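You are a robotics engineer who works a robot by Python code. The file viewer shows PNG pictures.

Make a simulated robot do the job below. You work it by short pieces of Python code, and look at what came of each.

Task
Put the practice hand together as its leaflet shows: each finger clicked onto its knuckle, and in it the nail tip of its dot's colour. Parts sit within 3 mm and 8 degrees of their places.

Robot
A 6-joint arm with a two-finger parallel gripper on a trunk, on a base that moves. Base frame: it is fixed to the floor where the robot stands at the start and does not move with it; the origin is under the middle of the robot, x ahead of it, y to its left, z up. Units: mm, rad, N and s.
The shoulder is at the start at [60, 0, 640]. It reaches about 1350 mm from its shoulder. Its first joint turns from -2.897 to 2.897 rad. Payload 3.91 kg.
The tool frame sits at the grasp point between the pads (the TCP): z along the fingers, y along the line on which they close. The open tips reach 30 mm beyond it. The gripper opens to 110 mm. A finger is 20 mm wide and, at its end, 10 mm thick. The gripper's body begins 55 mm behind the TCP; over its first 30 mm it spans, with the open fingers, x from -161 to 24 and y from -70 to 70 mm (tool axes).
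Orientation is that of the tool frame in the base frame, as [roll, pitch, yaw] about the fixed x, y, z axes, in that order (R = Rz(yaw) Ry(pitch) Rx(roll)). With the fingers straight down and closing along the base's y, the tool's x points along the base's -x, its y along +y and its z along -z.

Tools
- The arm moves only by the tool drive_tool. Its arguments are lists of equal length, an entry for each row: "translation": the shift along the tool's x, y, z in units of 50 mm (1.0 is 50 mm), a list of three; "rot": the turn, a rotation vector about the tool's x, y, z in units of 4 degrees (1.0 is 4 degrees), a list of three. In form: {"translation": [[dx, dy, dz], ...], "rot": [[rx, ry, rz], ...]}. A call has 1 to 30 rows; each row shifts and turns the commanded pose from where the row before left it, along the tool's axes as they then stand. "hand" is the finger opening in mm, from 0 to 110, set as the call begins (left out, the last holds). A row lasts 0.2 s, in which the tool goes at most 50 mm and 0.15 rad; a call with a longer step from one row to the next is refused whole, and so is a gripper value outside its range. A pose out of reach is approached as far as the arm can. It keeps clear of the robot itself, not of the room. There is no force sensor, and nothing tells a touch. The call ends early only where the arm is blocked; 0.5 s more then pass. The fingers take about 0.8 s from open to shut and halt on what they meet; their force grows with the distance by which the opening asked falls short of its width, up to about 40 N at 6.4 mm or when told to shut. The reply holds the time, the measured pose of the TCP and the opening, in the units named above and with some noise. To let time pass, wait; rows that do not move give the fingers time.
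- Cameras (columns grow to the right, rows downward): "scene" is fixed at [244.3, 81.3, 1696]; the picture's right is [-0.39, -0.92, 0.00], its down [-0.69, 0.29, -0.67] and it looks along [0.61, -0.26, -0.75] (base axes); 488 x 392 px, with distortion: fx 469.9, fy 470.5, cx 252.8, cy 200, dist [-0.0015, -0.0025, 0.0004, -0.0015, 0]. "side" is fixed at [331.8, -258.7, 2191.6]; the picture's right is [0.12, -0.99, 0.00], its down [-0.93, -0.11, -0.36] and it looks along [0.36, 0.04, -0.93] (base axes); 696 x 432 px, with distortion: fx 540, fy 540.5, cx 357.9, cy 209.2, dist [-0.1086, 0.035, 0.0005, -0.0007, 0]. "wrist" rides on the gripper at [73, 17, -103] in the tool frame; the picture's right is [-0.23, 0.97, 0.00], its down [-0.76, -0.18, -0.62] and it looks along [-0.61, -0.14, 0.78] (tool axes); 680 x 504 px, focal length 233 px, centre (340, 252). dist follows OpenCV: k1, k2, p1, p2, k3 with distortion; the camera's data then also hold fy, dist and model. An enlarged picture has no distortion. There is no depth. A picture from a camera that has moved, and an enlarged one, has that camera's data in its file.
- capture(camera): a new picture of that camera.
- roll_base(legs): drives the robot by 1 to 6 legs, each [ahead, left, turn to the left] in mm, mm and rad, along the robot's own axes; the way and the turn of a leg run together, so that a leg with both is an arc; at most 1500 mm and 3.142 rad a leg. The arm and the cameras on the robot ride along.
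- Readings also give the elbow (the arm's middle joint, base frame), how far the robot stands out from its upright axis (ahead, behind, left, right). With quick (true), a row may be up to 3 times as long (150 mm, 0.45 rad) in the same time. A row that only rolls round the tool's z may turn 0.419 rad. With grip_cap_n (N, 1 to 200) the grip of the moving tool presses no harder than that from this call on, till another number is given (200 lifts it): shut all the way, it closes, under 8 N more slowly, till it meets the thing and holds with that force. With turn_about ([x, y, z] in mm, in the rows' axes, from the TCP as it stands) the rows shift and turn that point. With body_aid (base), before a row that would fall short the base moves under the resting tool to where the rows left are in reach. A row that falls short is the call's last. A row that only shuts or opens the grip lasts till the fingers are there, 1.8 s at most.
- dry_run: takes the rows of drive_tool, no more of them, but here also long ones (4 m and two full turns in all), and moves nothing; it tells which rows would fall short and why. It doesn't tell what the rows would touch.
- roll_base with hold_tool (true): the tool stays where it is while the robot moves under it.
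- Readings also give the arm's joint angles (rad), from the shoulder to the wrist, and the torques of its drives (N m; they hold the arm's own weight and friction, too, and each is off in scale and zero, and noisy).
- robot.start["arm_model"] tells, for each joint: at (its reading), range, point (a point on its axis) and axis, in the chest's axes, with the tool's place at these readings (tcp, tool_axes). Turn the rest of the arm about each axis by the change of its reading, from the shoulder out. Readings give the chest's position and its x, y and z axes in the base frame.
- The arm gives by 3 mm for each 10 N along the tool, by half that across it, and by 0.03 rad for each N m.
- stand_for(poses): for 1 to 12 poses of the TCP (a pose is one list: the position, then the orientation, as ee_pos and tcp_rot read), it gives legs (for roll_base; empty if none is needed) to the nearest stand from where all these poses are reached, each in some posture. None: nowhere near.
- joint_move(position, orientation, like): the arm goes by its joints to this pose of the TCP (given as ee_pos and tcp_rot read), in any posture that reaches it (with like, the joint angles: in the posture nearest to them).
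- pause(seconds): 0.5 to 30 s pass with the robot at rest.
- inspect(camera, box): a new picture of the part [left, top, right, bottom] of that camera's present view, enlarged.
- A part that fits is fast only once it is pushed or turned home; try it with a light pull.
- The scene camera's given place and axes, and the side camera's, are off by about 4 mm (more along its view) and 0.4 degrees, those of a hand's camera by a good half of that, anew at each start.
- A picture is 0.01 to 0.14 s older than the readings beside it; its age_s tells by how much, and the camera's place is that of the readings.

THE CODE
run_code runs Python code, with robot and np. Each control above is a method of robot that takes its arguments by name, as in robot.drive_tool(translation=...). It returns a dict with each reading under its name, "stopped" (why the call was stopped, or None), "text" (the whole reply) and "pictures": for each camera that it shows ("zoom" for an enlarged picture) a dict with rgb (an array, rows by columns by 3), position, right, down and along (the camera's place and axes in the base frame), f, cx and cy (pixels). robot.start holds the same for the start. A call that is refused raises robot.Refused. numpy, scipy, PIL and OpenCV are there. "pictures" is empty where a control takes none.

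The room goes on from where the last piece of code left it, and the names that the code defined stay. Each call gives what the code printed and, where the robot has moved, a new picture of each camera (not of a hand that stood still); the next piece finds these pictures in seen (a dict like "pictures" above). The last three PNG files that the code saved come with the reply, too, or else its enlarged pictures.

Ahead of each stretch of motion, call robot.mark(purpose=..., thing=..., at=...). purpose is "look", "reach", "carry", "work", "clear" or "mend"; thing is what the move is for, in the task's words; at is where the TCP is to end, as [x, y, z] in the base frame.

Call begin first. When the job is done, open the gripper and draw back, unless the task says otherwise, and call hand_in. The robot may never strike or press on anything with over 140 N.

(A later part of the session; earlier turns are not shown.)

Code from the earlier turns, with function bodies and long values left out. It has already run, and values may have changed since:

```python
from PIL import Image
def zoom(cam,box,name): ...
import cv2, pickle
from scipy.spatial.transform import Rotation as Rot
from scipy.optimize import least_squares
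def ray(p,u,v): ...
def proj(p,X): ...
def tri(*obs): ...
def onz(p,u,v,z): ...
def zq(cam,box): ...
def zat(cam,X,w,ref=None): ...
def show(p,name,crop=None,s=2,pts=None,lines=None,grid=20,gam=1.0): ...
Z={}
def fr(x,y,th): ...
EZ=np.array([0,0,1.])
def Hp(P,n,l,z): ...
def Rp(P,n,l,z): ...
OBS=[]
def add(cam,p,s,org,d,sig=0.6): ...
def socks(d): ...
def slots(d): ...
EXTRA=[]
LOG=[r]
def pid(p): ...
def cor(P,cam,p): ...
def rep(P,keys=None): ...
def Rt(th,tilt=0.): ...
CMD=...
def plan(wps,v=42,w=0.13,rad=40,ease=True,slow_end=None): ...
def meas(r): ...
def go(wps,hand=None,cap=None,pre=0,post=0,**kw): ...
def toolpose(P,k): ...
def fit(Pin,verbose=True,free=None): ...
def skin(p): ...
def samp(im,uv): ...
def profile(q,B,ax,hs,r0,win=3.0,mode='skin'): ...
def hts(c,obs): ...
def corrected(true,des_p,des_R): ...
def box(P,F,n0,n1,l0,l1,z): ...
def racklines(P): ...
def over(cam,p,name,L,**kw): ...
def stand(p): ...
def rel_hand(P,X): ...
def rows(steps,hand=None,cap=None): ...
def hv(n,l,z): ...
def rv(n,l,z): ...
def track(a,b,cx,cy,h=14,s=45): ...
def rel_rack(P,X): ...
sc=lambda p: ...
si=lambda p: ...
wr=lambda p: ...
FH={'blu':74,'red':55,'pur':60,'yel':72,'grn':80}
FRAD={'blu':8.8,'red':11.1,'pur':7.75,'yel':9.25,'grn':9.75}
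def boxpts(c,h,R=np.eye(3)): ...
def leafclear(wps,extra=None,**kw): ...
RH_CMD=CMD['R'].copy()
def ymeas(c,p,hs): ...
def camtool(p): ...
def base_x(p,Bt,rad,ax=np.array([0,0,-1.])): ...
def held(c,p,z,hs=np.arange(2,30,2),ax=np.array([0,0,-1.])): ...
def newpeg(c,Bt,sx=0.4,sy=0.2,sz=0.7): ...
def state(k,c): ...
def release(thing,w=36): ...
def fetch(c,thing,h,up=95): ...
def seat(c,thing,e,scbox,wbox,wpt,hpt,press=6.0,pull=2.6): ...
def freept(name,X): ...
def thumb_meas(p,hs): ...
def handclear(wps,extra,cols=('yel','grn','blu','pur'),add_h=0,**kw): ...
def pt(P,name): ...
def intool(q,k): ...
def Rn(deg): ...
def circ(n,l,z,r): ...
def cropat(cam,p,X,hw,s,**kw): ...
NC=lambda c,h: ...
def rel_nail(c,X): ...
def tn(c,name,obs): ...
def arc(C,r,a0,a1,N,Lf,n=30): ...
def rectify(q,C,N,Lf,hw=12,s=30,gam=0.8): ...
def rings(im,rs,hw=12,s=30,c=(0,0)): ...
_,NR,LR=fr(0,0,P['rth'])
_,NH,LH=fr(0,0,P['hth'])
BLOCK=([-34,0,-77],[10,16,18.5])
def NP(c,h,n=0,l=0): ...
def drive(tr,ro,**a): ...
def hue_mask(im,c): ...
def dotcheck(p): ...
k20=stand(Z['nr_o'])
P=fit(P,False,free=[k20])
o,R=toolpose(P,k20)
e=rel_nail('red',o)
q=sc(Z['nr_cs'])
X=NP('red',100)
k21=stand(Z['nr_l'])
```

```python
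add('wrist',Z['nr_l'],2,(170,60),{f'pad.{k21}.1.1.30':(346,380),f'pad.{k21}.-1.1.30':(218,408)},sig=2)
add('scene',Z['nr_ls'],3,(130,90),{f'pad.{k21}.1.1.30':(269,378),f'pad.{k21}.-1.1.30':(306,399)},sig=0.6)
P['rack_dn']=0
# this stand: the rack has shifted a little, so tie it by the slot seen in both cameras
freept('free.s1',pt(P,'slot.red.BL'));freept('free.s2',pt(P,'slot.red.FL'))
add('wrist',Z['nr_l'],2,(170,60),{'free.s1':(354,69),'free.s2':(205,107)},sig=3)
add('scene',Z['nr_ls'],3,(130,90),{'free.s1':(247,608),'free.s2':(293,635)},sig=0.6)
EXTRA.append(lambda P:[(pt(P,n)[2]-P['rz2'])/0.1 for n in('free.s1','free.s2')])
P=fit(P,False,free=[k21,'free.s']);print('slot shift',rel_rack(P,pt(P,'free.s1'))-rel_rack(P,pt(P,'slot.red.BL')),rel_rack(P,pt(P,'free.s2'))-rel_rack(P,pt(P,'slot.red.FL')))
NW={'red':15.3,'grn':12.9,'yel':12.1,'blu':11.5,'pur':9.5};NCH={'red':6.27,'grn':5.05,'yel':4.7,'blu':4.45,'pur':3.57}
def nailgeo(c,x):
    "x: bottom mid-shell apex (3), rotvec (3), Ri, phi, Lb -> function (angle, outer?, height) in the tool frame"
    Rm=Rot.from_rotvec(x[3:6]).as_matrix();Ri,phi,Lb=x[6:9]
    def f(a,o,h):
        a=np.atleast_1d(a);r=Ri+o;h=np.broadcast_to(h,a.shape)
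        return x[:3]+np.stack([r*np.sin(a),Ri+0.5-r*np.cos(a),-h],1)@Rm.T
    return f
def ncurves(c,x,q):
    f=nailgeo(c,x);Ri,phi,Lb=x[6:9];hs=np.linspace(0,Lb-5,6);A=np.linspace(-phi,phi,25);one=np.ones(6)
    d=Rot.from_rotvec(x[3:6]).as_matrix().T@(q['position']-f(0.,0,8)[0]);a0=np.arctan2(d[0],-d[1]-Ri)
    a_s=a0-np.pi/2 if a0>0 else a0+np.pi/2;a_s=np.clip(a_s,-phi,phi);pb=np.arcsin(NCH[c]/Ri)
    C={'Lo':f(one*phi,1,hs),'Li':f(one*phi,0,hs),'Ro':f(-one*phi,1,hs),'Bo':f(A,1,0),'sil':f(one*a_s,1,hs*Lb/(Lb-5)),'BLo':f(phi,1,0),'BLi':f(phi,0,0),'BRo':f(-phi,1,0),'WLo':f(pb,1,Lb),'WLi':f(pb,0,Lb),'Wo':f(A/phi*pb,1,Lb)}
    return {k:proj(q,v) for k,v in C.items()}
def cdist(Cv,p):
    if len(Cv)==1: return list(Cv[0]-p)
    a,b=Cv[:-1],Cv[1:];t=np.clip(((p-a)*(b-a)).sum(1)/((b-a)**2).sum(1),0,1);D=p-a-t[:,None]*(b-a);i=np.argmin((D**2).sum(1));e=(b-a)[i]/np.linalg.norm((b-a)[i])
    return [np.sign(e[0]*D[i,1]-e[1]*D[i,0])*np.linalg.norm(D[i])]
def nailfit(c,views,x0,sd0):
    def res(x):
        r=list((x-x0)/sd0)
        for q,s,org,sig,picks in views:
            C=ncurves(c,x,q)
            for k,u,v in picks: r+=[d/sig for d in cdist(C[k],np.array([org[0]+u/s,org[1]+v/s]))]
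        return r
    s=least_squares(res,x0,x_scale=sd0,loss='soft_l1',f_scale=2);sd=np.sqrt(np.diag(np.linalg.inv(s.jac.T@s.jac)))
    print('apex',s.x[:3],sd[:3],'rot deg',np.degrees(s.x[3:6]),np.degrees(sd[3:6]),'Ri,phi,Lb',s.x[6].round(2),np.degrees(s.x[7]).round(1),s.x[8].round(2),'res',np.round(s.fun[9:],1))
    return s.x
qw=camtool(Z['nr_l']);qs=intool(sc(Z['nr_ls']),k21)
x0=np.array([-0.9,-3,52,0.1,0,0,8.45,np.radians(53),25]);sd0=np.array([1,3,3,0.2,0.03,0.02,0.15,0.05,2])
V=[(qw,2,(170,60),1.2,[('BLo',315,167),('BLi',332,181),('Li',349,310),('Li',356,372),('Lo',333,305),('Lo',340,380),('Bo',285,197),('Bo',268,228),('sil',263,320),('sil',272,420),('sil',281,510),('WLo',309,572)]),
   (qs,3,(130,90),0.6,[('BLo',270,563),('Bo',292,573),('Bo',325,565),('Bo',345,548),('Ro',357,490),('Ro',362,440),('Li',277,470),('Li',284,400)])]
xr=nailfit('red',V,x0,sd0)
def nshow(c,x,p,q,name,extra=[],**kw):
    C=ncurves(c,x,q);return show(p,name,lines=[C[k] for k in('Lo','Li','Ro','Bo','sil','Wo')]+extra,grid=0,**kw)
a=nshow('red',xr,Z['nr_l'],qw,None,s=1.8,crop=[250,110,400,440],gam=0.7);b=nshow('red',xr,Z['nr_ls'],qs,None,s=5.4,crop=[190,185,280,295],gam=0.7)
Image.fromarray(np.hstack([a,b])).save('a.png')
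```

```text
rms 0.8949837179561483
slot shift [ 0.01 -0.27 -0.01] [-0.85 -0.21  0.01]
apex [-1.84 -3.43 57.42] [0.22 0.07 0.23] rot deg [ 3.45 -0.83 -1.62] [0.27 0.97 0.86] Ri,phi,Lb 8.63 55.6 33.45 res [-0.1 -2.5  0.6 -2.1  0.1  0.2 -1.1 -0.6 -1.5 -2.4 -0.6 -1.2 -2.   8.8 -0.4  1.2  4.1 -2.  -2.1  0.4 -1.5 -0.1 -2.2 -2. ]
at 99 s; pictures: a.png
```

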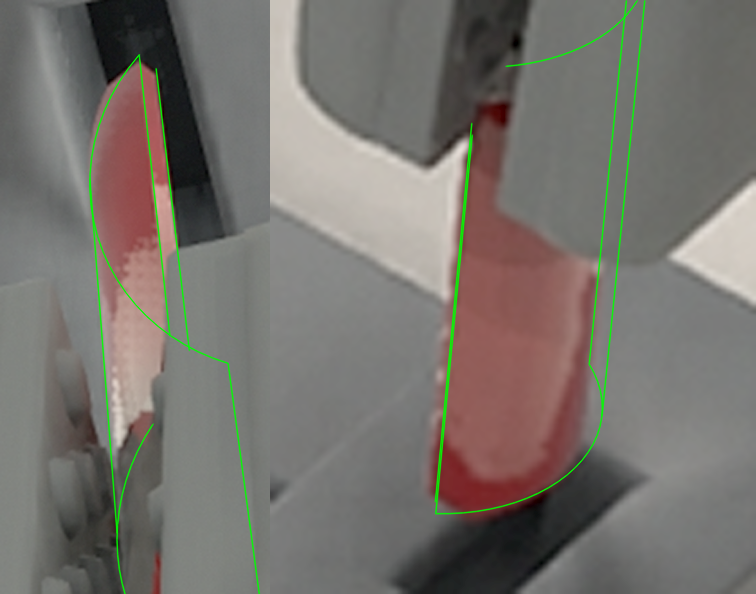

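```python
V=[(qw,2,(170,60),1.2,[('BLo',315,167),('BLi',332,181),('Li',349,310),('Li',356,372),('Lo',333,305),('Lo',340,380),('Bo',285,197),('Bo',268,228),('sil',263,320),('sil',272,420),('sil',281,510),('WLo',309,572)]),
   (qs,3,(130,90),0.6,[('BLo',270,563),('Bo',292,573),('Bo',325,565),('Bo',345,548),('sil',357,490),('sil',362,440),('Li',277,470),('Li',284,400)])]
sd0=np.array([1,3,3,0.2,0.03,0.02,0.3,0.08,5])
xr=nailfit('red',V,x0,sd0)
a=nshow('red',xr,Z['nr_l'],qw,None,s=1.8,crop=[250,110,400,440],gam=0.7);b=nshow('red',xr,Z['nr_ls'],qs,None,s=5.4,crop=[190,185,280,295],gam=0.7)
Z['nr_lsi']=zq('side',[440,130,490,180]);c_=show(Z['nr_lsi'],None,s=594/434,grid=0,crop=[200,0,500,434])
Image.fromarray(np.hstack([a,b,c_[:594]])).save('a.png')
print('boundary corner in tool',nailgeo('red',xr)(np.arcsin(6.27/xr[6]),1,xr[8]))
```

```text
apex [-2.38 -3.23 57.08] [0.47 0.11 0.28] rot deg [ 3.79 -2.08 -6.92] [0.26 0.78 3.05] Ri,phi,Lb 8.44 60.4 34.17 res [-0.5 -2.7  0.3 -2.2 -0.1  0.1 -1.4 -0.8 -1.4 -2.5  0.  -0.5 -1.4  4.8 -0.2  1.1  3.9 -2.4 -3.1 -1.  -3.9 -3.3 -0.9  0.1]
boundary corner in tool [[ 6.26  0.69 23.42]]
at 99 s; pictures: a.png
```

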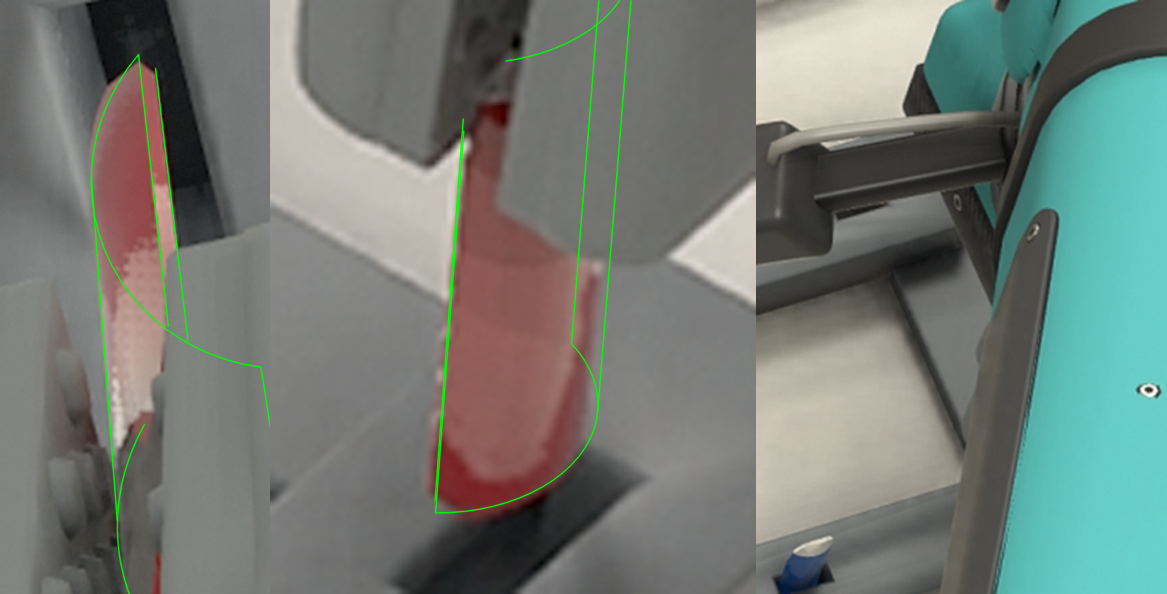

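```python
x0=np.array([-0.9,-3,56.3,0.07,0,0,8.45,np.radians(52),29.2]);sd0=np.array([0.6,3,0.5,0.2,0.02,0.02,0.3,0.08,0.4])
xr=nailfit('red',V[:1],x0,sd0)
a=nshow('red',xr,Z['nr_l'],qw,None,s=1.8,crop=[250,110,400,440],gam=0.7)
padl=[proj(qs,np.array([[10,y,20],[10,y,30],[-10,y,30]])) for y in(-2.4,2.4)]
b=nshow('red',xr,Z['nr_ls'],qs,None,s=5.4,crop=[190,185,280,295],gam=0.7,extra=padl)
Image.fromarray(np.hstack([a,b])).save('a.png')
print('boundary corner in tool',nailgeo('red',xr)(np.arcsin(6.27/xr[6]),1,xr[8]))
print(qs['position'],[round(P[f'{k21}_{i}'],4) for i in range(6)])
```

```text
apex [-1.97 -3.31 56.1 ] [0.39 0.13 0.5 ] rot deg [ 3.16  1.25 -3.27] [0.31 0.72 1.93] Ri,phi,Lb 9.35 55.3 29.3 res [-0.4 -1.   0.6 -0.9  0.   0.1 -1.5 -0.9 -2.4 -3.2 -0.8 -1.1 -1.8  3.4 -0.3]
boundary corner in tool [[ 4.49  0.1  26.8 ]]
[ 836.08 -441.8  -810.15] [np.float64(0.6099), np.float64(-0.4881), np.float64(-0.4973), np.float64(0.0003), np.float64(0.0002), np.float64(0.0001)]
at 99 s; pictures: a.png
```

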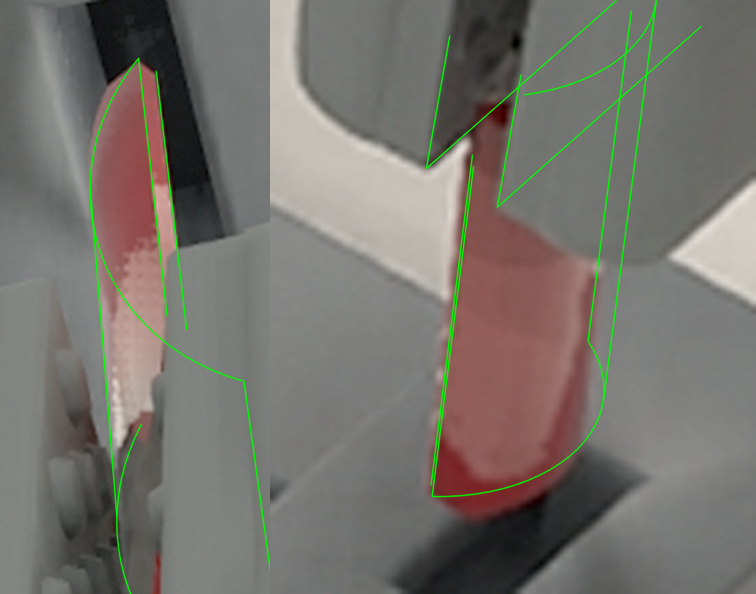

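```python
def ncurves(c,x,q):
    f=nailgeo(c,x);Ri,phi,Lb,cut=x[6:10];hs=np.linspace(cut,Lb-5,6);A=np.linspace(-phi,phi,25);one=np.ones(6)
    d=Rot.from_rotvec(x[3:6]).as_matrix().T@(q['position']-f(0.,0,8)[0]);a0=np.arctan2(d[0],-d[1]-Ri)
    a_s=a0-np.pi/2 if a0>0 else a0+np.pi/2;a_s=np.clip(a_s,-phi,phi);pb=np.arcsin(NCH[c]/Ri)
    C={'Lo':f(one*phi,1,hs),'Li':f(one*phi,0,hs),'Ro':f(-one*phi,1,hs),'Bo':f(A,1,cut*(A/phi)**2),'sil':f(one*a_s,1,np.linspace(cut*(a_s/phi)**2,Lb,6)),'BLo':f(phi,1,cut),'BLi':f(phi,0,cut),'BRo':f(-phi,1,cut),'WLo':f(pb,1,Lb),'WLi':f(pb,0,Lb),'Wo':f(A/phi*pb,1,Lb)}
    return {k:proj(q,v) for k,v in C.items()}
def nailfit(c,views,x0,sd0):
    def res(x):
        r=list((x-x0)/sd0)
        for q,s,org,sig,picks in views:
            C=ncurves(c,x,q)
            for k,u,v in picks: r+=[d/sig for d in cdist(C[k],np.array([org[0]+u/s,org[1]+v/s]))]
        return r
    s=least_squares(res,x0,x_scale=sd0,loss='soft_l1',f_scale=2);sd=np.sqrt(np.diag(np.linalg.inv(s.jac.T@s.jac)))
    print('apex',s.x[:3],sd[:3],'rot deg',np.degrees(s.x[3:6]),np.degrees(sd[3:6]),'Ri,phi,Lb,cut',s.x[6].round(2),np.degrees(s.x[7]).round(1),s.x[8:].round(2),'res',np.round(s.fun[10:],1))
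    return s.x
x0=np.array([-0.9,-3,58,0.07,0,0,8.45,np.radians(52),31,2.5]);sd0=np.array([0.7,3,2,0.2,0.02,0.02,0.3,0.08,3,2])
xr=nailfit('red',V,x0,sd0)
a=nshow('red',xr,Z['nr_l'],qw,None,s=1.8,crop=[250,110,400,440],gam=0.7)
b=nshow('red',xr,Z['nr_ls'],qs,None,s=5.4,crop=[190,185,280,295],gam=0.7)
Image.fromarray(np.hstack([a,b])).save('a.png')
print('boundary corner in tool',nailgeo('red',xr)(np.arcsin(6.27/xr[6]),1,xr[8]))
```

```text
apex [-1.63 -3.13 58.54] [0.41 0.09 0.3 ] rot deg [ 3.29 -0.77 -5.38] [0.26 0.67 2.6 ] Ri,phi,Lb,cut 8.58 57.7 [35.2   2.87] res [-0.1 -1.5  0.9 -1.2 -0.2 -0.3 -1.7 -1.5  0.  -0.8  1.   0.2 -0.9  5.7 -0.2 -0.4 -1.5 -3.   0.3  1.3 -1.8 -2.  -0.  -0. ]
boundary corner in tool [[ 6.14  0.73 23.62]]
at 99 s; pictures: a.png
```

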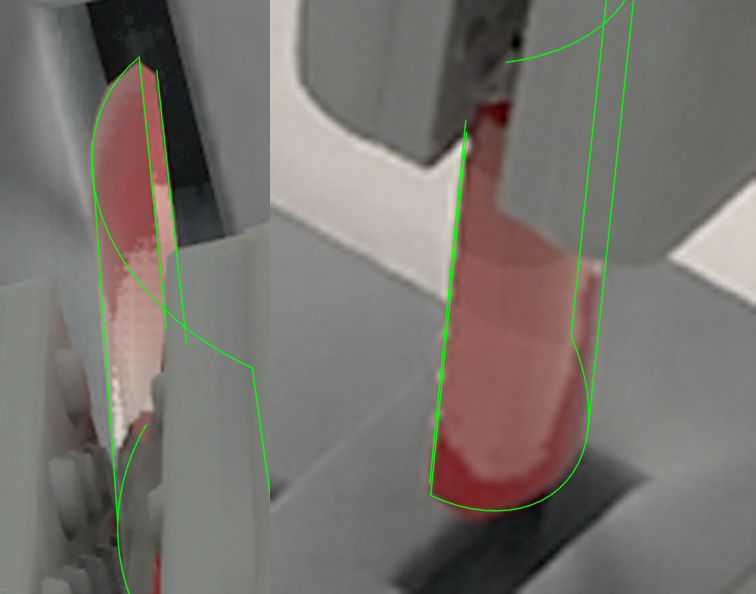

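```python
def common(p,u0=326,v0=190,w=20,h=42,s=18,gam=0.6):
    gu,gv=np.meshgrid(u0+(np.arange(w*s)+.5)/s,v0+(np.arange(h*s)+.5)/s)
    mu=((gu-340)/232.6*p['f']+p['cx']-.5).astype(np.float32);mv=((gv-252)/232.6*p['f']+p['cy']-.5).astype(np.float32)
    return (255*(cv2.remap(p['rgb'],mu,mv,cv2.INTER_CUBIC)/255.)**gam).astype(np.uint8)
Z['nr_l2']=zq('wrist',[300,185,375,241])
Image.fromarray(np.hstack([common(Z[k]) for k in('nr_o','nr_c','nr_l2')])).save('a.png')
```

```text
at 99 s; pictures: a.png
```

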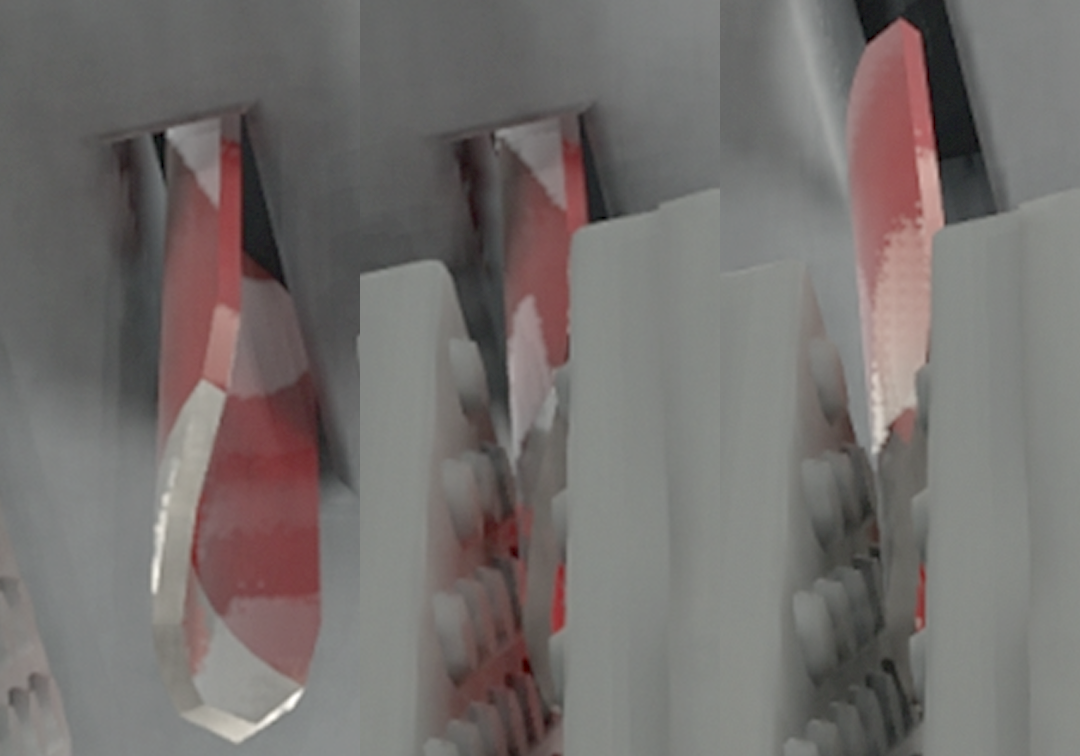

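```python
V[0][4][:]=[p for p in V[0][4] if p[0]!='WLo']
x0=np.array([-0.9,-3,58,0.07,0,0,8.45,np.radians(52),31,2.5]);sd0=np.array([0.5,3,2,0.2,0.015,0.01,0.3,0.08,0.01,2])
xr=nailfit('red',V,x0,sd0)
a=nshow('red',xr,Z['nr_l'],qw,None,s=1.8,crop=[250,110,400,440],gam=0.7)
b=nshow('red',xr,Z['nr_ls'],qs,None,s=5.4,crop=[190,185,280,295],gam=0.7)
Image.fromarray(np.hstack([a,b])).save('a.png')
f=nailgeo('red',xr);print('at pad tip level: outer apex',f(0.,1,28.3),'inner edge',f(xr[7],0,28.3))
```

```text
apex [-0.59 -3.2  58.35] [0.16 0.06 0.27] rot deg [ 3.71 -0.98 -0.02] [0.22 0.62 0.56] Ri,phi,Lb,cut 7.92 54.0 [31.    2.38] res [-0.5 -0.9  0.3 -0.4  0.2  0.6 -1.  -0.1  0.4 -0.3  0.6  0.5  0.1  0.3 -0.6 -2.4  0.4  0.8 -0.7 -0.6 -0.5 -0.1]
at pad tip level: outer apex [[-0.11 -1.86 30.08]] inner edge [[ 6.3   2.39 30.46]]
at 99 s; pictures: a.png
```

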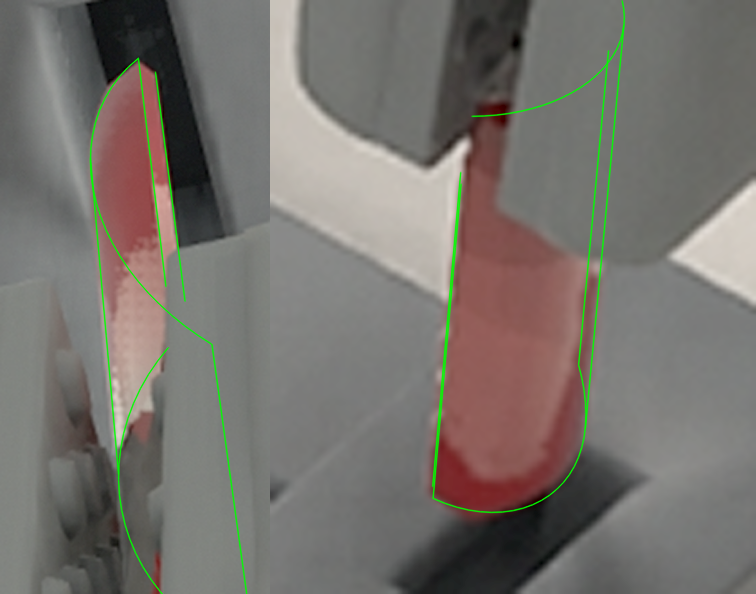

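```python
def nail_target(c,x,h,rm=None,dn=0,dl=0):
    "true tool pose that puts the nail's foot h above the finger's top, upright over its slot"
    Rm=Rot.from_rotvec(x[3:6]).as_matrix();R=Rt(P['hth'])@Rm.T
    rm=FRAD[c]-2.35 if rm is None else rm
    return Hp(P,-rm+dn,P.get('a_'+c,0)+dl,P['z_'+c]+FH[c]+h)-R@x[:3],R
DRH=RH_CMD@Rt(P['hth']).T;print('cmd vs true rot at hand',Rot.from_matrix(DRH).as_rotvec()*1000)
p_,R_=nail_target('red',xr,3);tg=p_+np.array([2.6,-0.8,-2.2]);RN=DRH@R_
c=CMD['p'].copy();top=np.r_[tg[:2],1130.]
wp=[(c+rv(0,10,110),None),(top+hv(10,-150,0),RN),(top+hv(0,8,0),RN),(tg+hv(0,1,25),RN),(tg,RN)]
kw=dict(rad=[70,60,26,15],v=45)
cl=leafclear(wp,extra=boxpts([0,0,45],[10,10,15]),**kw);hc=handclear(wp,[BLOCK,([0,0,-10],[10,17,40]),([0,-1,45],[8,4,14])],**kw);print(cl,hc);assert cl[0]>20 and hc[0]>5
r=go(wp,**kw)
Z['m1_w']=zq('wrist',[300,160,375,216]);Z['m1_s']=zq('scene',[135,275,195,323]);k22=stand(Z['m1_w'])
show(Z['m1_w'],'a',s=2,grid=0,crop=[150,0,500,504],gam=0.8);show(Z['m1_s'],'b',s=3,grid=0,crop=[100,60,380,360],gam=0.8)
```

```text
cmd vs true rot at hand [ 2.29 -2.78 -2.17]
(np.float64(144.1), 22) (9.7, 21, 4)
t=104.8 rows=22 stopped=None w=3.1 cmd=[ 674.25   52.6  1024.15] meas-cmd(tool)=[ 2.35 -0.99 -2.48] rot(mrad)=[ 1.66 -1.08 -2.79] tq=[0.46, -24.69, -0.06, -27.57, 0.11, 0.1, -0.29]
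at 105 s; pictures: scene, wrist, side, a.png, b.png
```

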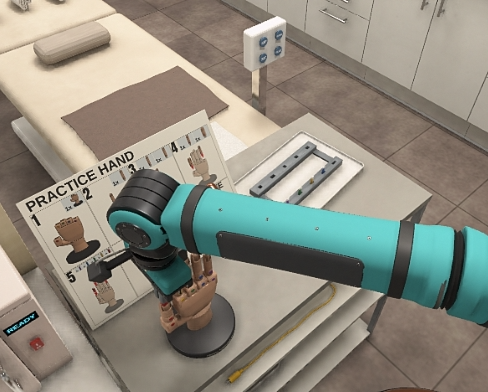

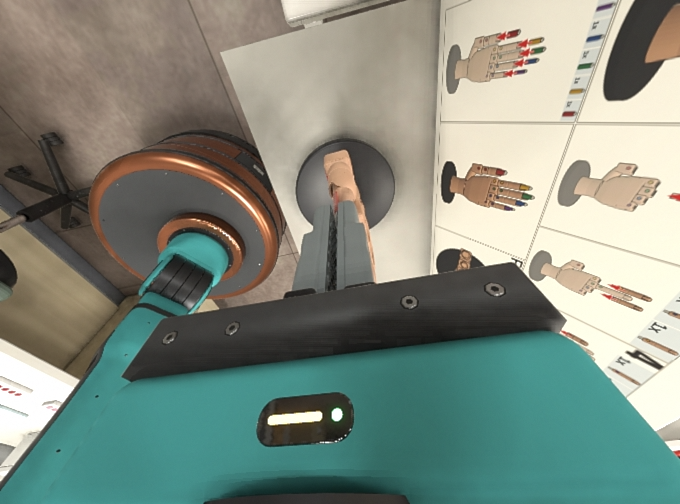

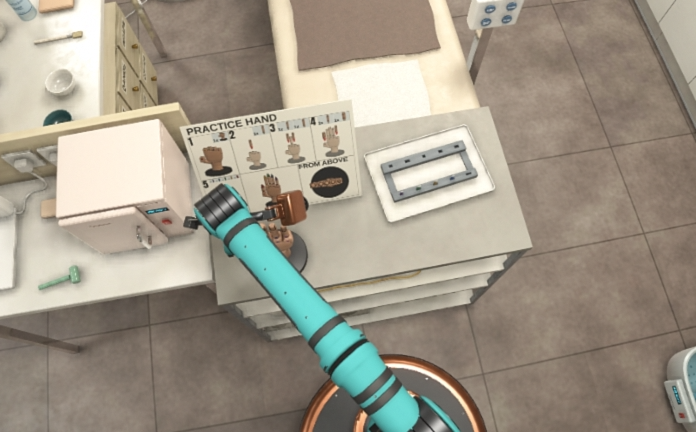

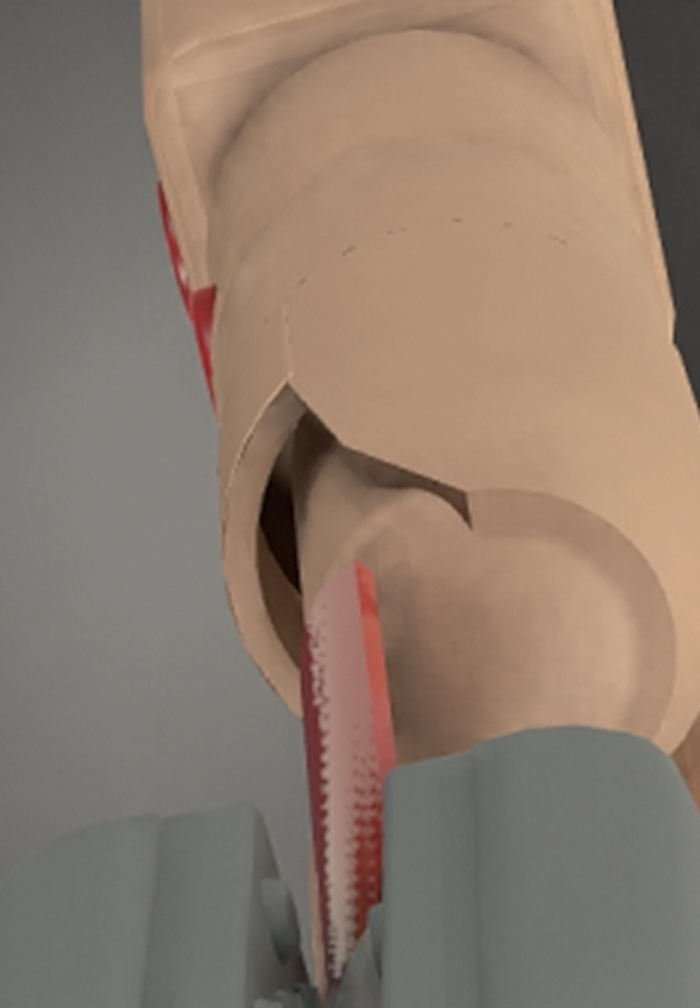

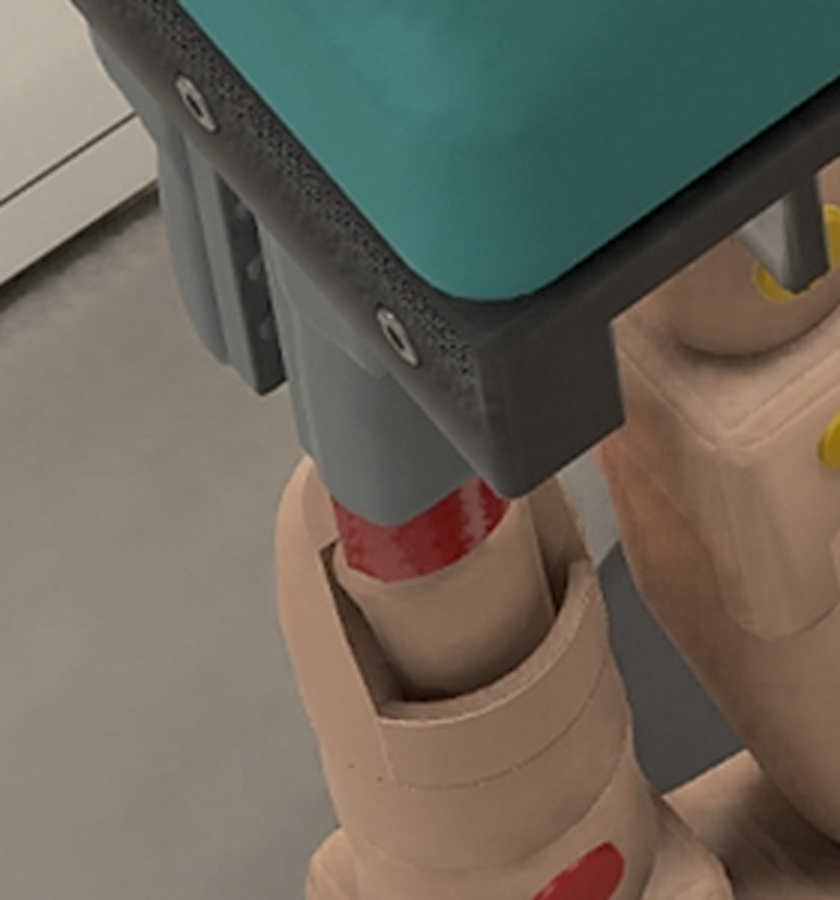

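```python
def fcurves(c,y,q):
    psi,rc,hc,rt,ht,dn,dl=y;C0=Hp(P,dn,P.get('a_'+c,0)+dl,P['z_'+c]+FH[c]);pol=lambda r,a,h:C0-r*np.cos(a)*NH+r*np.sin(a)*LH+h*EZ
    C={'cL':[pol(rc,psi,hc)],'cR':[pol(rc,-psi,hc)],'co':[pol(rc,a,hc) for a in np.linspace(-psi,psi,25)],'nL':[pol(rt,np.pi/2,ht)],'nR':[pol(rt,-np.pi/2,ht)],'top':[pol(rt,a,ht) for a in np.linspace(np.pi/2,1.5*np.pi,25)]}
    return {k:proj(q,np.array(v)) for k,v in C.items()}
FY={};LOC={}
def locate(c,x,pw,Vw,ps,Vs,prior=None,sdp=(1.0,0.002),extra=[]):
    k=stand(pw);o0,R0=toolpose(P,k) if prior is None else prior
    y0=FY.get(c,np.array([np.radians(57),FRAD[c],-13,FRAD[c]*0.7,0,0,0]));ysd=np.array([0.06,0.15,0.4,1,0.4,0.15,0.15])*(0.3 if c in FY else 1)
    qw=camtool(pw);qs=sc(ps)
    def unpack(v): return o0+v[:3],Rot.from_rotvec(v[3:6]).as_matrix()@R0,y0+v[6:]
    def tw(q,o,R,inv):
        q=dict(q);M=R.T if inv else R
        q['position']=R.T@(q['position']-o) if inv else o+R@q['position']
        for a in('right','down','along'): q[a]=M@q[a]
        return q
    sd=np.r_[[sdp[0]]*3,[sdp[1]]*3,ysd]
    def curves(v):
        o,R,y=unpack(v);out=[]
        for qb,qt in((tw(qw,o,R,False),qw),(qs,tw(qs,o,R,True))):
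            C=fcurves(c,y,qb);C.update(ncurves(c,x,qt));w=LOG[-1]['width']/2+P['py'];C['padB']=proj(qt,np.array([[P['px'],w,30]]));out.append(C)
        return out
    def res(v):
        r=list(v/sd)
        for C,(s,org,sig,picks) in zip(curves(v),(Vw,Vs)):
            for kk,u,v_ in picks: r+=[d/sig for d in cdist(C[kk],np.array([org[0]+u/s,org[1]+v_/s]))]
        for q,s,org,sig,picks in extra:
            C=fcurves(c,unpack(v)[2],q)
            for kk,u,v_ in picks: r+=[d/sig for d in cdist(C[kk],np.array([org[0]+u/s,org[1]+v_/s]))]
        return r
    s=least_squares(res,np.zeros(13),x_scale=sd,loss='soft_l1',f_scale=2);o,R,y=unpack(s.x);FY[c]=y
    A=o+R@x[:3]-Hp(P,y[5],P.get('a_'+c,0)+y[6],P['z_'+c]+FH[c]);e=np.array([A@NH,A@LH,A[2]])
    tilt=np.degrees(Rot.from_matrix(Rt(P['hth']).T@R@Rot.from_rotvec(x[3:6]).as_matrix()).as_rotvec())
    print('nail foot n,l,h',e,'nail tilt deg',tilt,'cmd-true',CMD['p']-o,'shape',np.r_[np.degrees(y[0]),y[1:]],'res',np.round(s.fun[13:],1))
    LOC.update(o=o,R=R,cmd=CMD['p'].copy(),qw=tw(qw,o,R,False),C=curves(s.x));return e
e=locate('red',xr,Z['m1_w'],(2,(150,0),1.2,[('cL',290,381),('nL',467,490),('co',225,490),('co',232,600),('co',262,672),('top',560,497),('top',660,580),('top',674,680),('BLo',356,561)]),
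  Z['m1_s'],(3,(100,60),0.7,[('cL',381,716),('cR',590,561),('nL',318,549),('co',440,720),('co',520,682),('co',575,618),('BLo',345,567),('Bo',385,583),('Bo',430,574),('Bo',480,543),('padB',259,396)]))
def radial(q,c,u,v,h):
    X=onz(q,u,v,P['z_'+c]+FH[c]+h)-Hp(P,FY[c][5],P.get('a_'+c,0)+FY[c][6],0);return round(float(np.hypot(X@NH,X@LH)),2)
q=LOC['qw']
print('collar inner r',[radial(q,'red',150+u/2,v/2,-13) for u,v in[(258,540),(270,470),(300,420),(270,625)]])
for u,v in[(293,500),(301,620)]:
    o_,d=ray(q,150+u/2,v/2);B=Hp(P,FY['red'][5],P['a_red']+FY['red'][6],0);nrm=np.cross(d,EZ);nrm/=np.linalg.norm(nrm);print('core r',abs((o_-B)@nrm).round(2))
```

```text
nail foot n,l,h [-7.82  0.57  2.37] nail tilt deg [-0.06 -0.   -0.04] cmd-true [ 1.45 -1.87 -1.57] shape [ 55.19  11.27 -12.49   7.48   0.42   0.57   0.06] res [-1.3 -0.  -2.7  1.6 -2.5 -0.1 -0.8  0.3  0.4  0.3 -0.9 -2.6 -1.4  0.4 -0.6 -0.1  1.4  1.7 -0.8  1.5  0.8  0.9  0.5 -2.2  0.5  0.7 -0.9 -0.7]
collar inner r [9.79, 9.79, 9.63, 10.07]
core r 8.03
core r 8.18
at 105 s; pictures: none, as the robot has not moved
```

```python
d=hv(-8.95-e[0],-e[1],0)
r=rows([d*0.8+hv(0,0,-0.8),d*0.2+hv(0,0,-2.5),hv(0,0,-4),hv(0,0,-3.5),hv(0,0,-2)])
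Z['m2_w']=zq('wrist',[300,160,375,216]);Z['m2_s']=zq('scene',[135,275,195,323])
show(Z['m2_w'],'a',s=2.5,grid=0,crop=[220,180,460,430],gam=0.8);show(Z['m2_s'],'b',s=4,grid=0,crop=[160,180,340,340],gam=0.8)
```

```text
t=106.2 rows=5 stopped=None w=3.1 cmd=[ 673.37   51.69 1011.35] meas-cmd(tool)=[ 1.18 -1.18 -2.81] rot(mrad)=[ 5.63  0.77 -0.67] tq=[0.36, -23.65, 0.42, -27.53, -0.2, -0.06, -0.11]
at 106 s; pictures: scene, wrist, side, a.png, b.png
```

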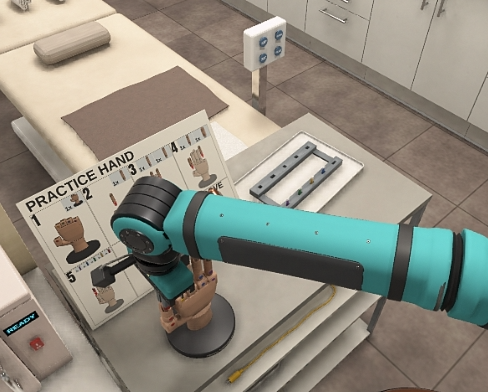

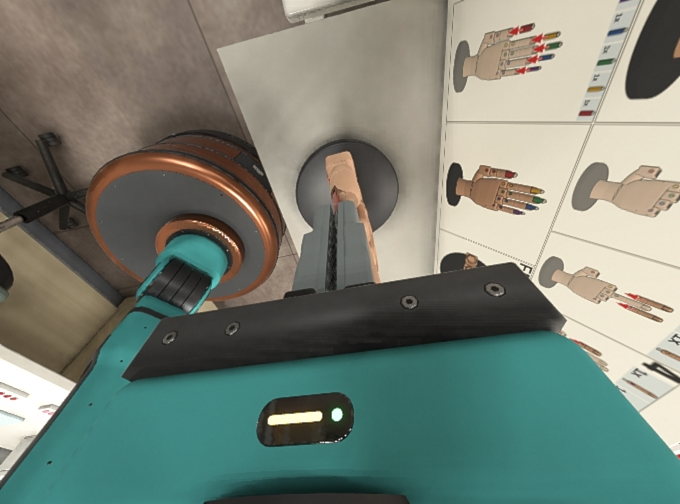

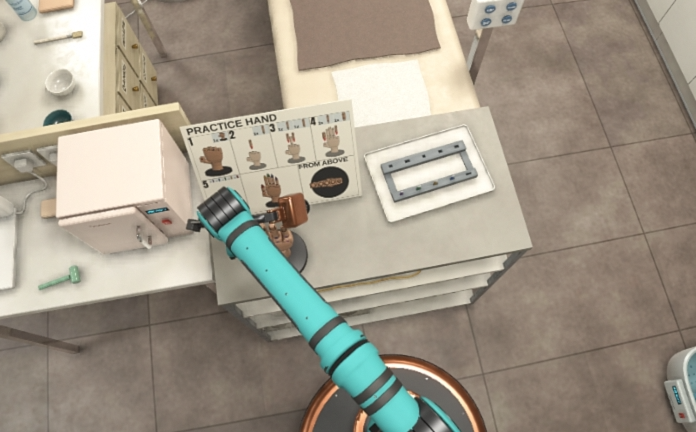

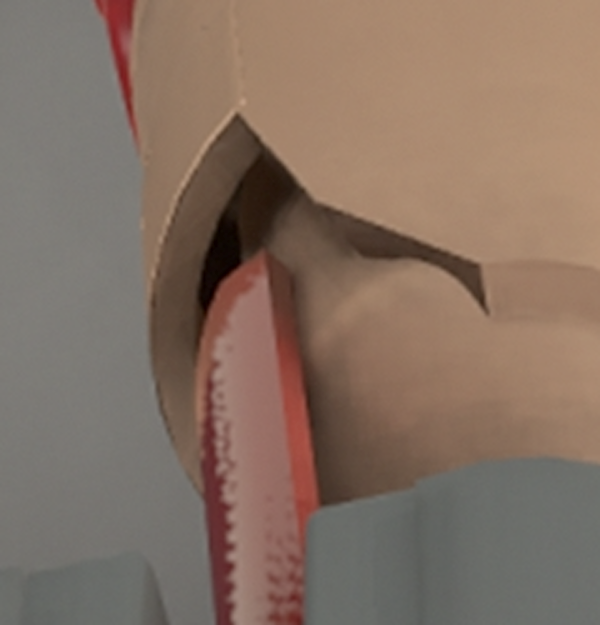

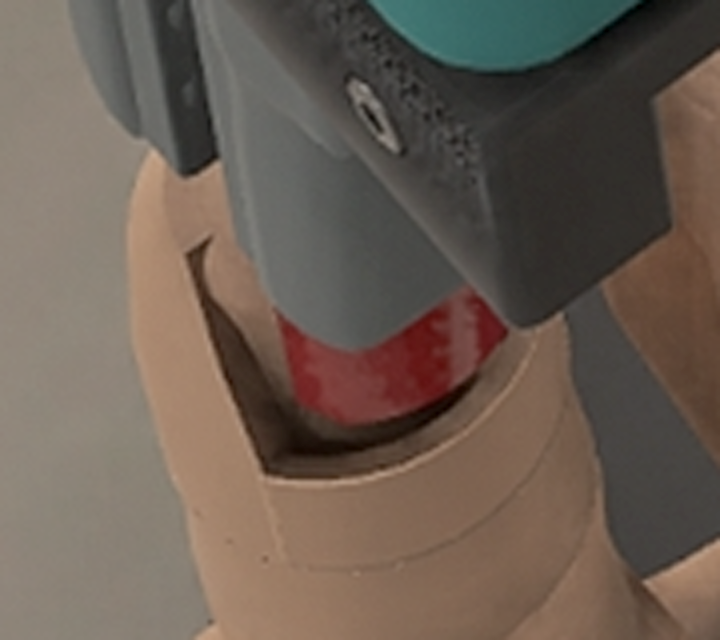

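```python
def nextprior(): return LOC['o']+CMD['p']-LOC['cmd'],LOC['R']
e=locate('red',xr,Z['m2_w'],(2.5,(220,180),1.2,[('cL',240,113),('nL',481,264),('co',172,205),('co',148,330),('co',175,445),('top',560,262),('BLo',265,248)]),
  Z['m2_s'],(4,(160,180),0.7,[('cL',265,475),('nL',184,253),('co',350,480),('co',450,437),('co',520,365),('BLo',297,403),('Bo',350,425),('Bo',420,412),('Bo',480,368),('padB',183,178)]),prior=nextprior(),sdp=(0.7,0.003))
```

```text
nail foot n,l,h [ -9.54  -0.92 -10.92] nail tilt deg [-0.1   0.03 -0.08] cmd-true [ 1.72 -0.77 -1.08] shape [ 55.19  11.31 -12.51   7.57   0.48   0.58   0.06] res [-1.  -0.5 -2.3  1.  -1.8 -1.5 -0.4  0.4  0.7 -1.5 -0.5  0.6  0.8  1.4 -0.7  0.2 -0.3  0.5  0.8 -2.1 -0.6 -0.3 -0.1  0.8]
at 106 s; pictures: none, as the robot has not moved
```

```python
d=hv(-8.95-e[0],-e[1],0)
r=rows([d+hv(0,0,-0.4),hv(0,0,-0.6)])
Z['m3_w']=zq('wrist',[300,160,375,216]);Z['m3_s']=zq('scene',[135,275,195,323])
tw_,m1=track(Z['m2_w'],Z['m3_w'],318,228,h=22,s=20);ts_,m2=track(Z['m2_s'],Z['m3_s'],255,208,h=14,s=12);print(tw_,m1,ts_,m2)
def shift_from(tw_,ts_,Xw,Xs,ps):
    q=LOC['qw'];qs=sc(ps);J=np.array([np.r_[-(proj(q,Xw+v)-proj(q,Xw))/1.0,(proj(qs,Xs+v)-proj(qs,Xs))/0.5] for v in(NH,LH,EZ)]).T
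    s,res,_,_=np.linalg.lstsq(J,np.r_[tw_,ts_/0.5],rcond=None);print('tool moved n,l,z',s,res);return s
Xw=Hp(P,-6,P['a_red']+9,P['z_red']+42.5);Xs=LOC['o']+LOC['R']@[24,-58,-62]
e2=e+shift_from(tw_,ts_,Xw,Xs,Z['m3_s']);print('foot',e2)
show(Z['m3_w'],'a',s=2,grid=0,crop=[240,200,440,400],gam=0.8);show(Z['m3_s'],'b',s=3.5,grid=0,crop=[190,220,320,330],gam=0.8)
```

```text
t=106.7 rows=2 stopped=None w=3.1 cmd=[ 673.62   52.75 1010.35] meas-cmd(tool)=[ 2.05 -1.81 -2.34] rot(mrad)=[ 3.61 -1.29  0.2 ] tq=[-0.51, -24.08, -0.04, -28.7, -0.01, 0.08, -0.17]
[-4.85 17.79] 0.9917068 [-6.92  3.95] 0.9183315
tool moved n,l,z [ 0.68  1.11 -0.83] [2.32]
foot [ -8.86   0.18 -11.75]
at 107 s; pictures: scene, wrist, side, a.png, b.png
```

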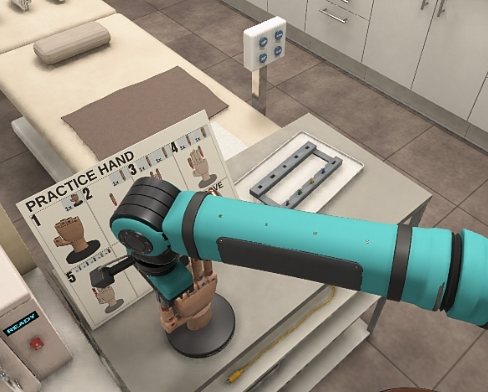

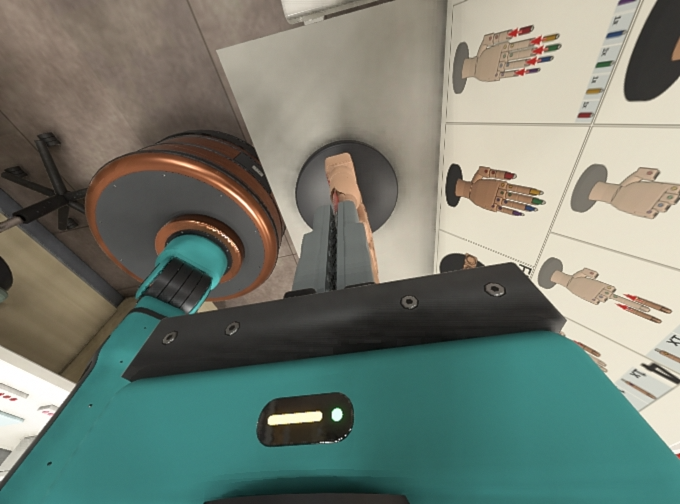

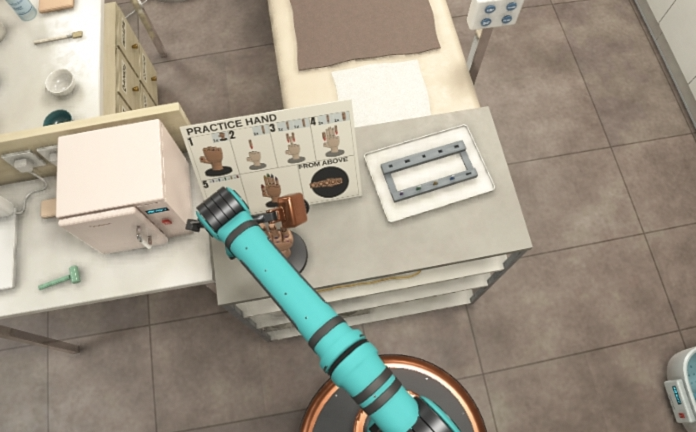

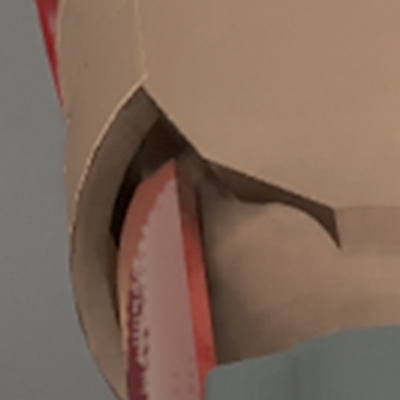

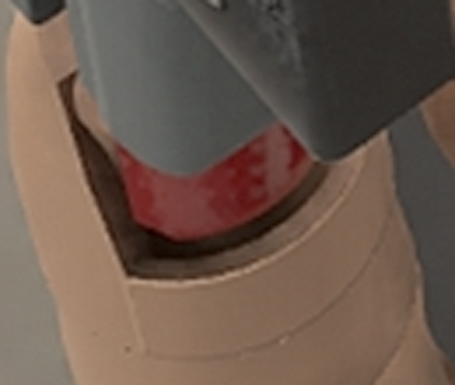

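```python
r=rows([hv(0,0,-1.5),hv(0,0,-2),hv(0,0,-1.5)])
Z['m4_w']=zq('wrist',[300,160,375,216]);Z['m4_s']=zq('scene',[135,275,195,323])
tw_,m1=track(Z['m3_w'],Z['m4_w'],313,244,h=18,s=35);ts_,m2=track(Z['m3_s'],Z['m4_s'],248,212,h=14,s=22);print(tw_,m1,ts_,m2)
e3=e2+shift_from(tw_,ts_,Xw,Xs,Z['m4_s']);print('foot',e3)
show(Z['m4_w'],'a',s=2,grid=0,crop=[240,200,440,400],gam=0.8);show(Z['m4_s'],'b',s=3.5,grid=0,crop=[190,220,320,330],gam=0.8)
```

```text
t=107.4 rows=3 stopped=None w=3.1 cmd=[ 673.62   52.75 1005.35] meas-cmd(tool)=[ 1.16 -1.24 -6.23] rot(mrad)=[ 4.65  1.84 -1.6 ] tq=[1.03, -18.48, -0.34, -21.44, -0.21, 0.09, -0.25]
[1.77 1.92] 0.9907281 [5.94 3.95] 0.9251582
tool moved n,l,z [-0.19 -0.76 -2.31] [2.71]
foot [ -9.05  -0.58 -14.05]
at 107 s; pictures: scene, wrist, side, a.png, b.png
```

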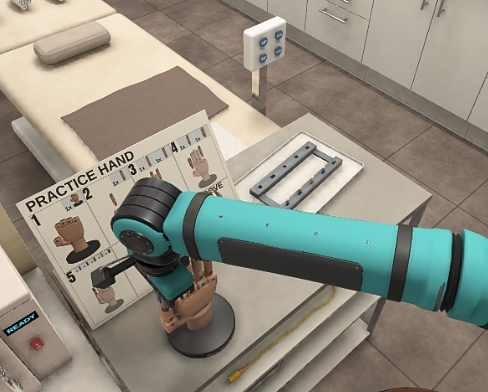

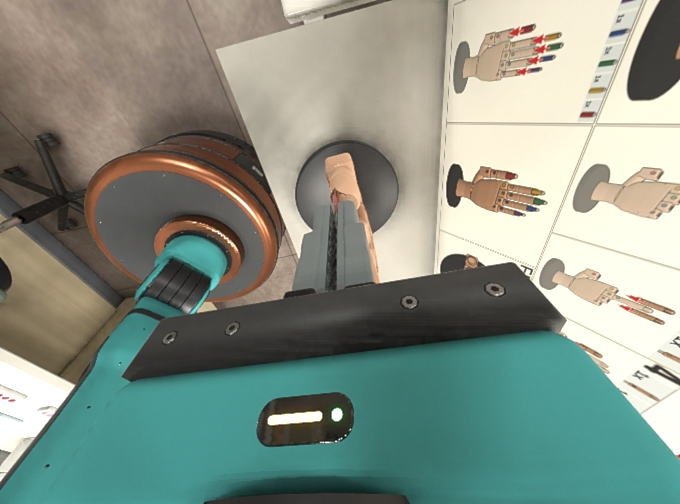

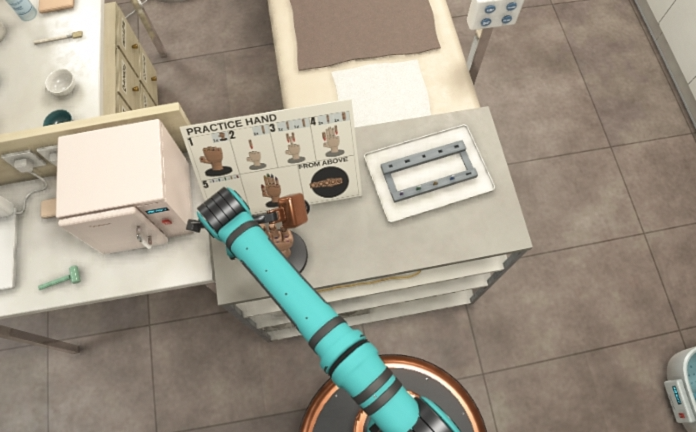

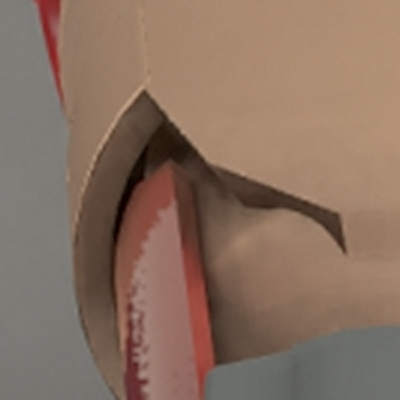

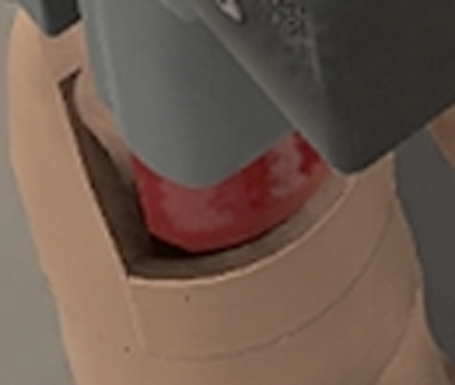

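```python
a=show(Z['m4_w'],None,s=5,grid=0,crop=[262,230,372,410],gam=0.6);b=show(Z['m4_s'],None,s=7.5,grid=0,crop=[205,200,315,320],gam=0.55)
Image.fromarray(np.hstack([a,b])).save('a.png')
for a_ in['m1_w','m2_w','m3_w','m4_w']: print(a_,'nail edge in the pads',track(Z['m1_w'],Z[a_],333,360,h=14,s=6))
```

```text
m1_w nail edge in the pads (array([ 0.04, -0.01]), np.float32(1.0))
m2_w nail edge in the pads (array([-0.17,  6.  ]), np.float32(0.9604023))
m3_w nail edge in the pads (array([-0.04,  2.32]), np.float32(0.95227253))
m4_w nail edge in the pads (array([-0.94,  2.59]), np.float32(0.94033206))
at 107 s; pictures: a.png
```

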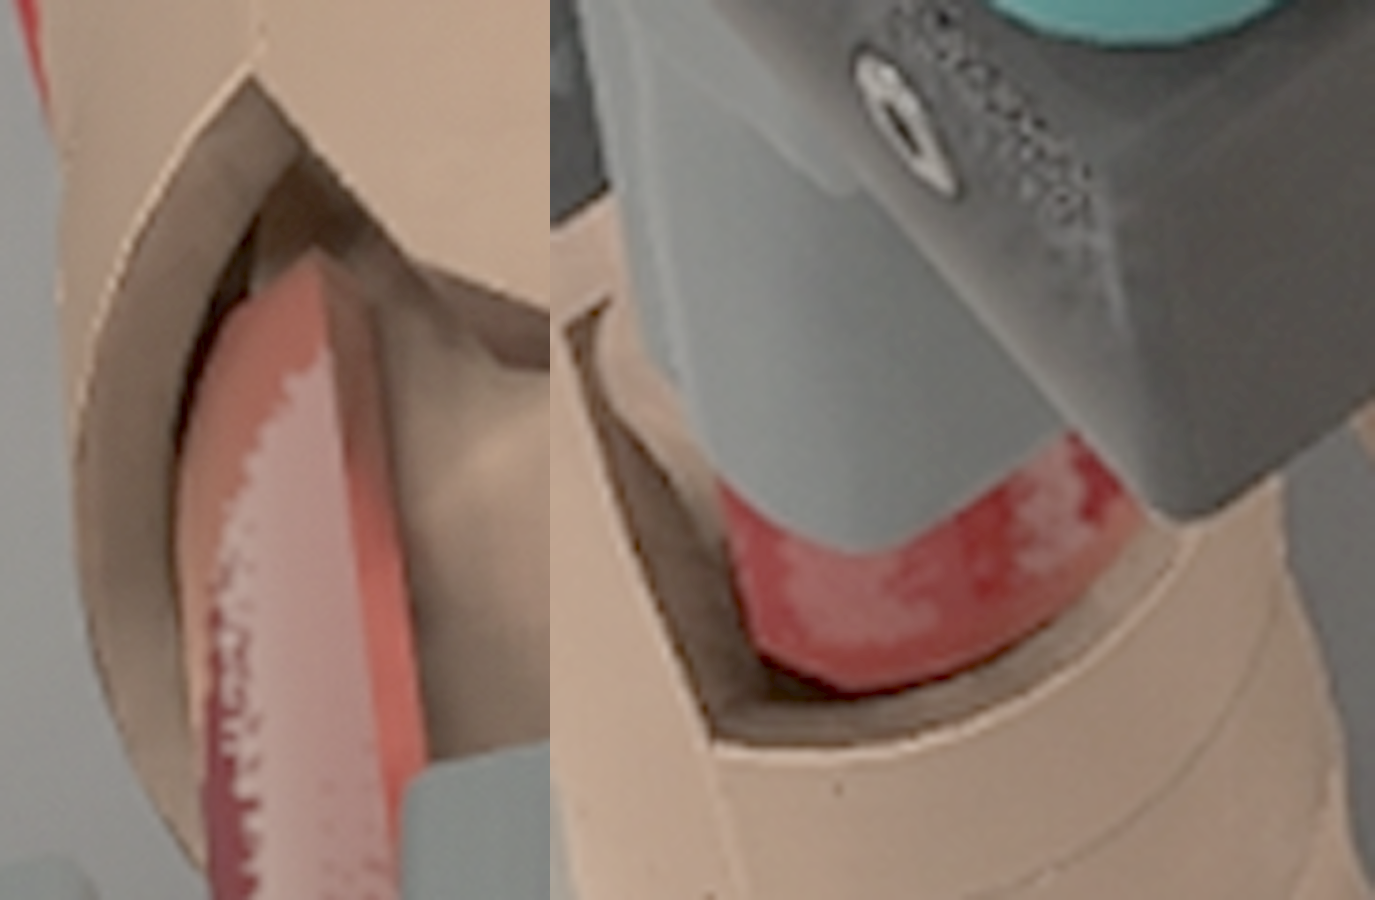

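```python
r=rows([hv(0.05,0.3,2.7),hv(0.15,0.5,0.2),hv(0,0,-1.2),hv(0,0,-1.2)])
Z['m5_w']=zq('wrist',[300,160,375,216]);Z['m5_s']=zq('scene',[135,275,195,323])
tw_,m1=track(Z['m4_w'],Z['m5_w'],315,246,h=18,s=35);ts_,m2=track(Z['m4_s'],Z['m5_s'],254,216,h=14,s=22);print(tw_,m1,ts_,m2)
e4=e3+shift_from(tw_,ts_,Xw,Xs,Z['m5_s']);print('foot',e4)
a=show(Z['m5_w'],None,s=2.5,grid=0,crop=[262,230,372,410],gam=0.6);b=show(Z['m5_s'],None,s=3.75,grid=0,crop=[205,200,315,320],gam=0.55)
Image.fromarray(np.hstack([a,b])).save('a.png')
```

```text
t=108.5 rows=4 stopped=None w=3.1 cmd=[ 673.54   53.57 1005.85] meas-cmd(tool)=[ 2.02 -1.24 -1.9 ] rot(mrad)=[ 4.63 -2.22 -0.86] tq=[-0.85, -23.9, -0.35, -28.59, 0.12, -0.16, -0.14]
[ 3.6  29.16] 0.97976 [-6.02 13.06] 0.94651806
tool moved n,l,z [ 0.13  1.54 -2.77] [7.76]
foot [ -8.92   0.96 -16.83]
at 108 s; pictures: scene, wrist, side, a.png
```

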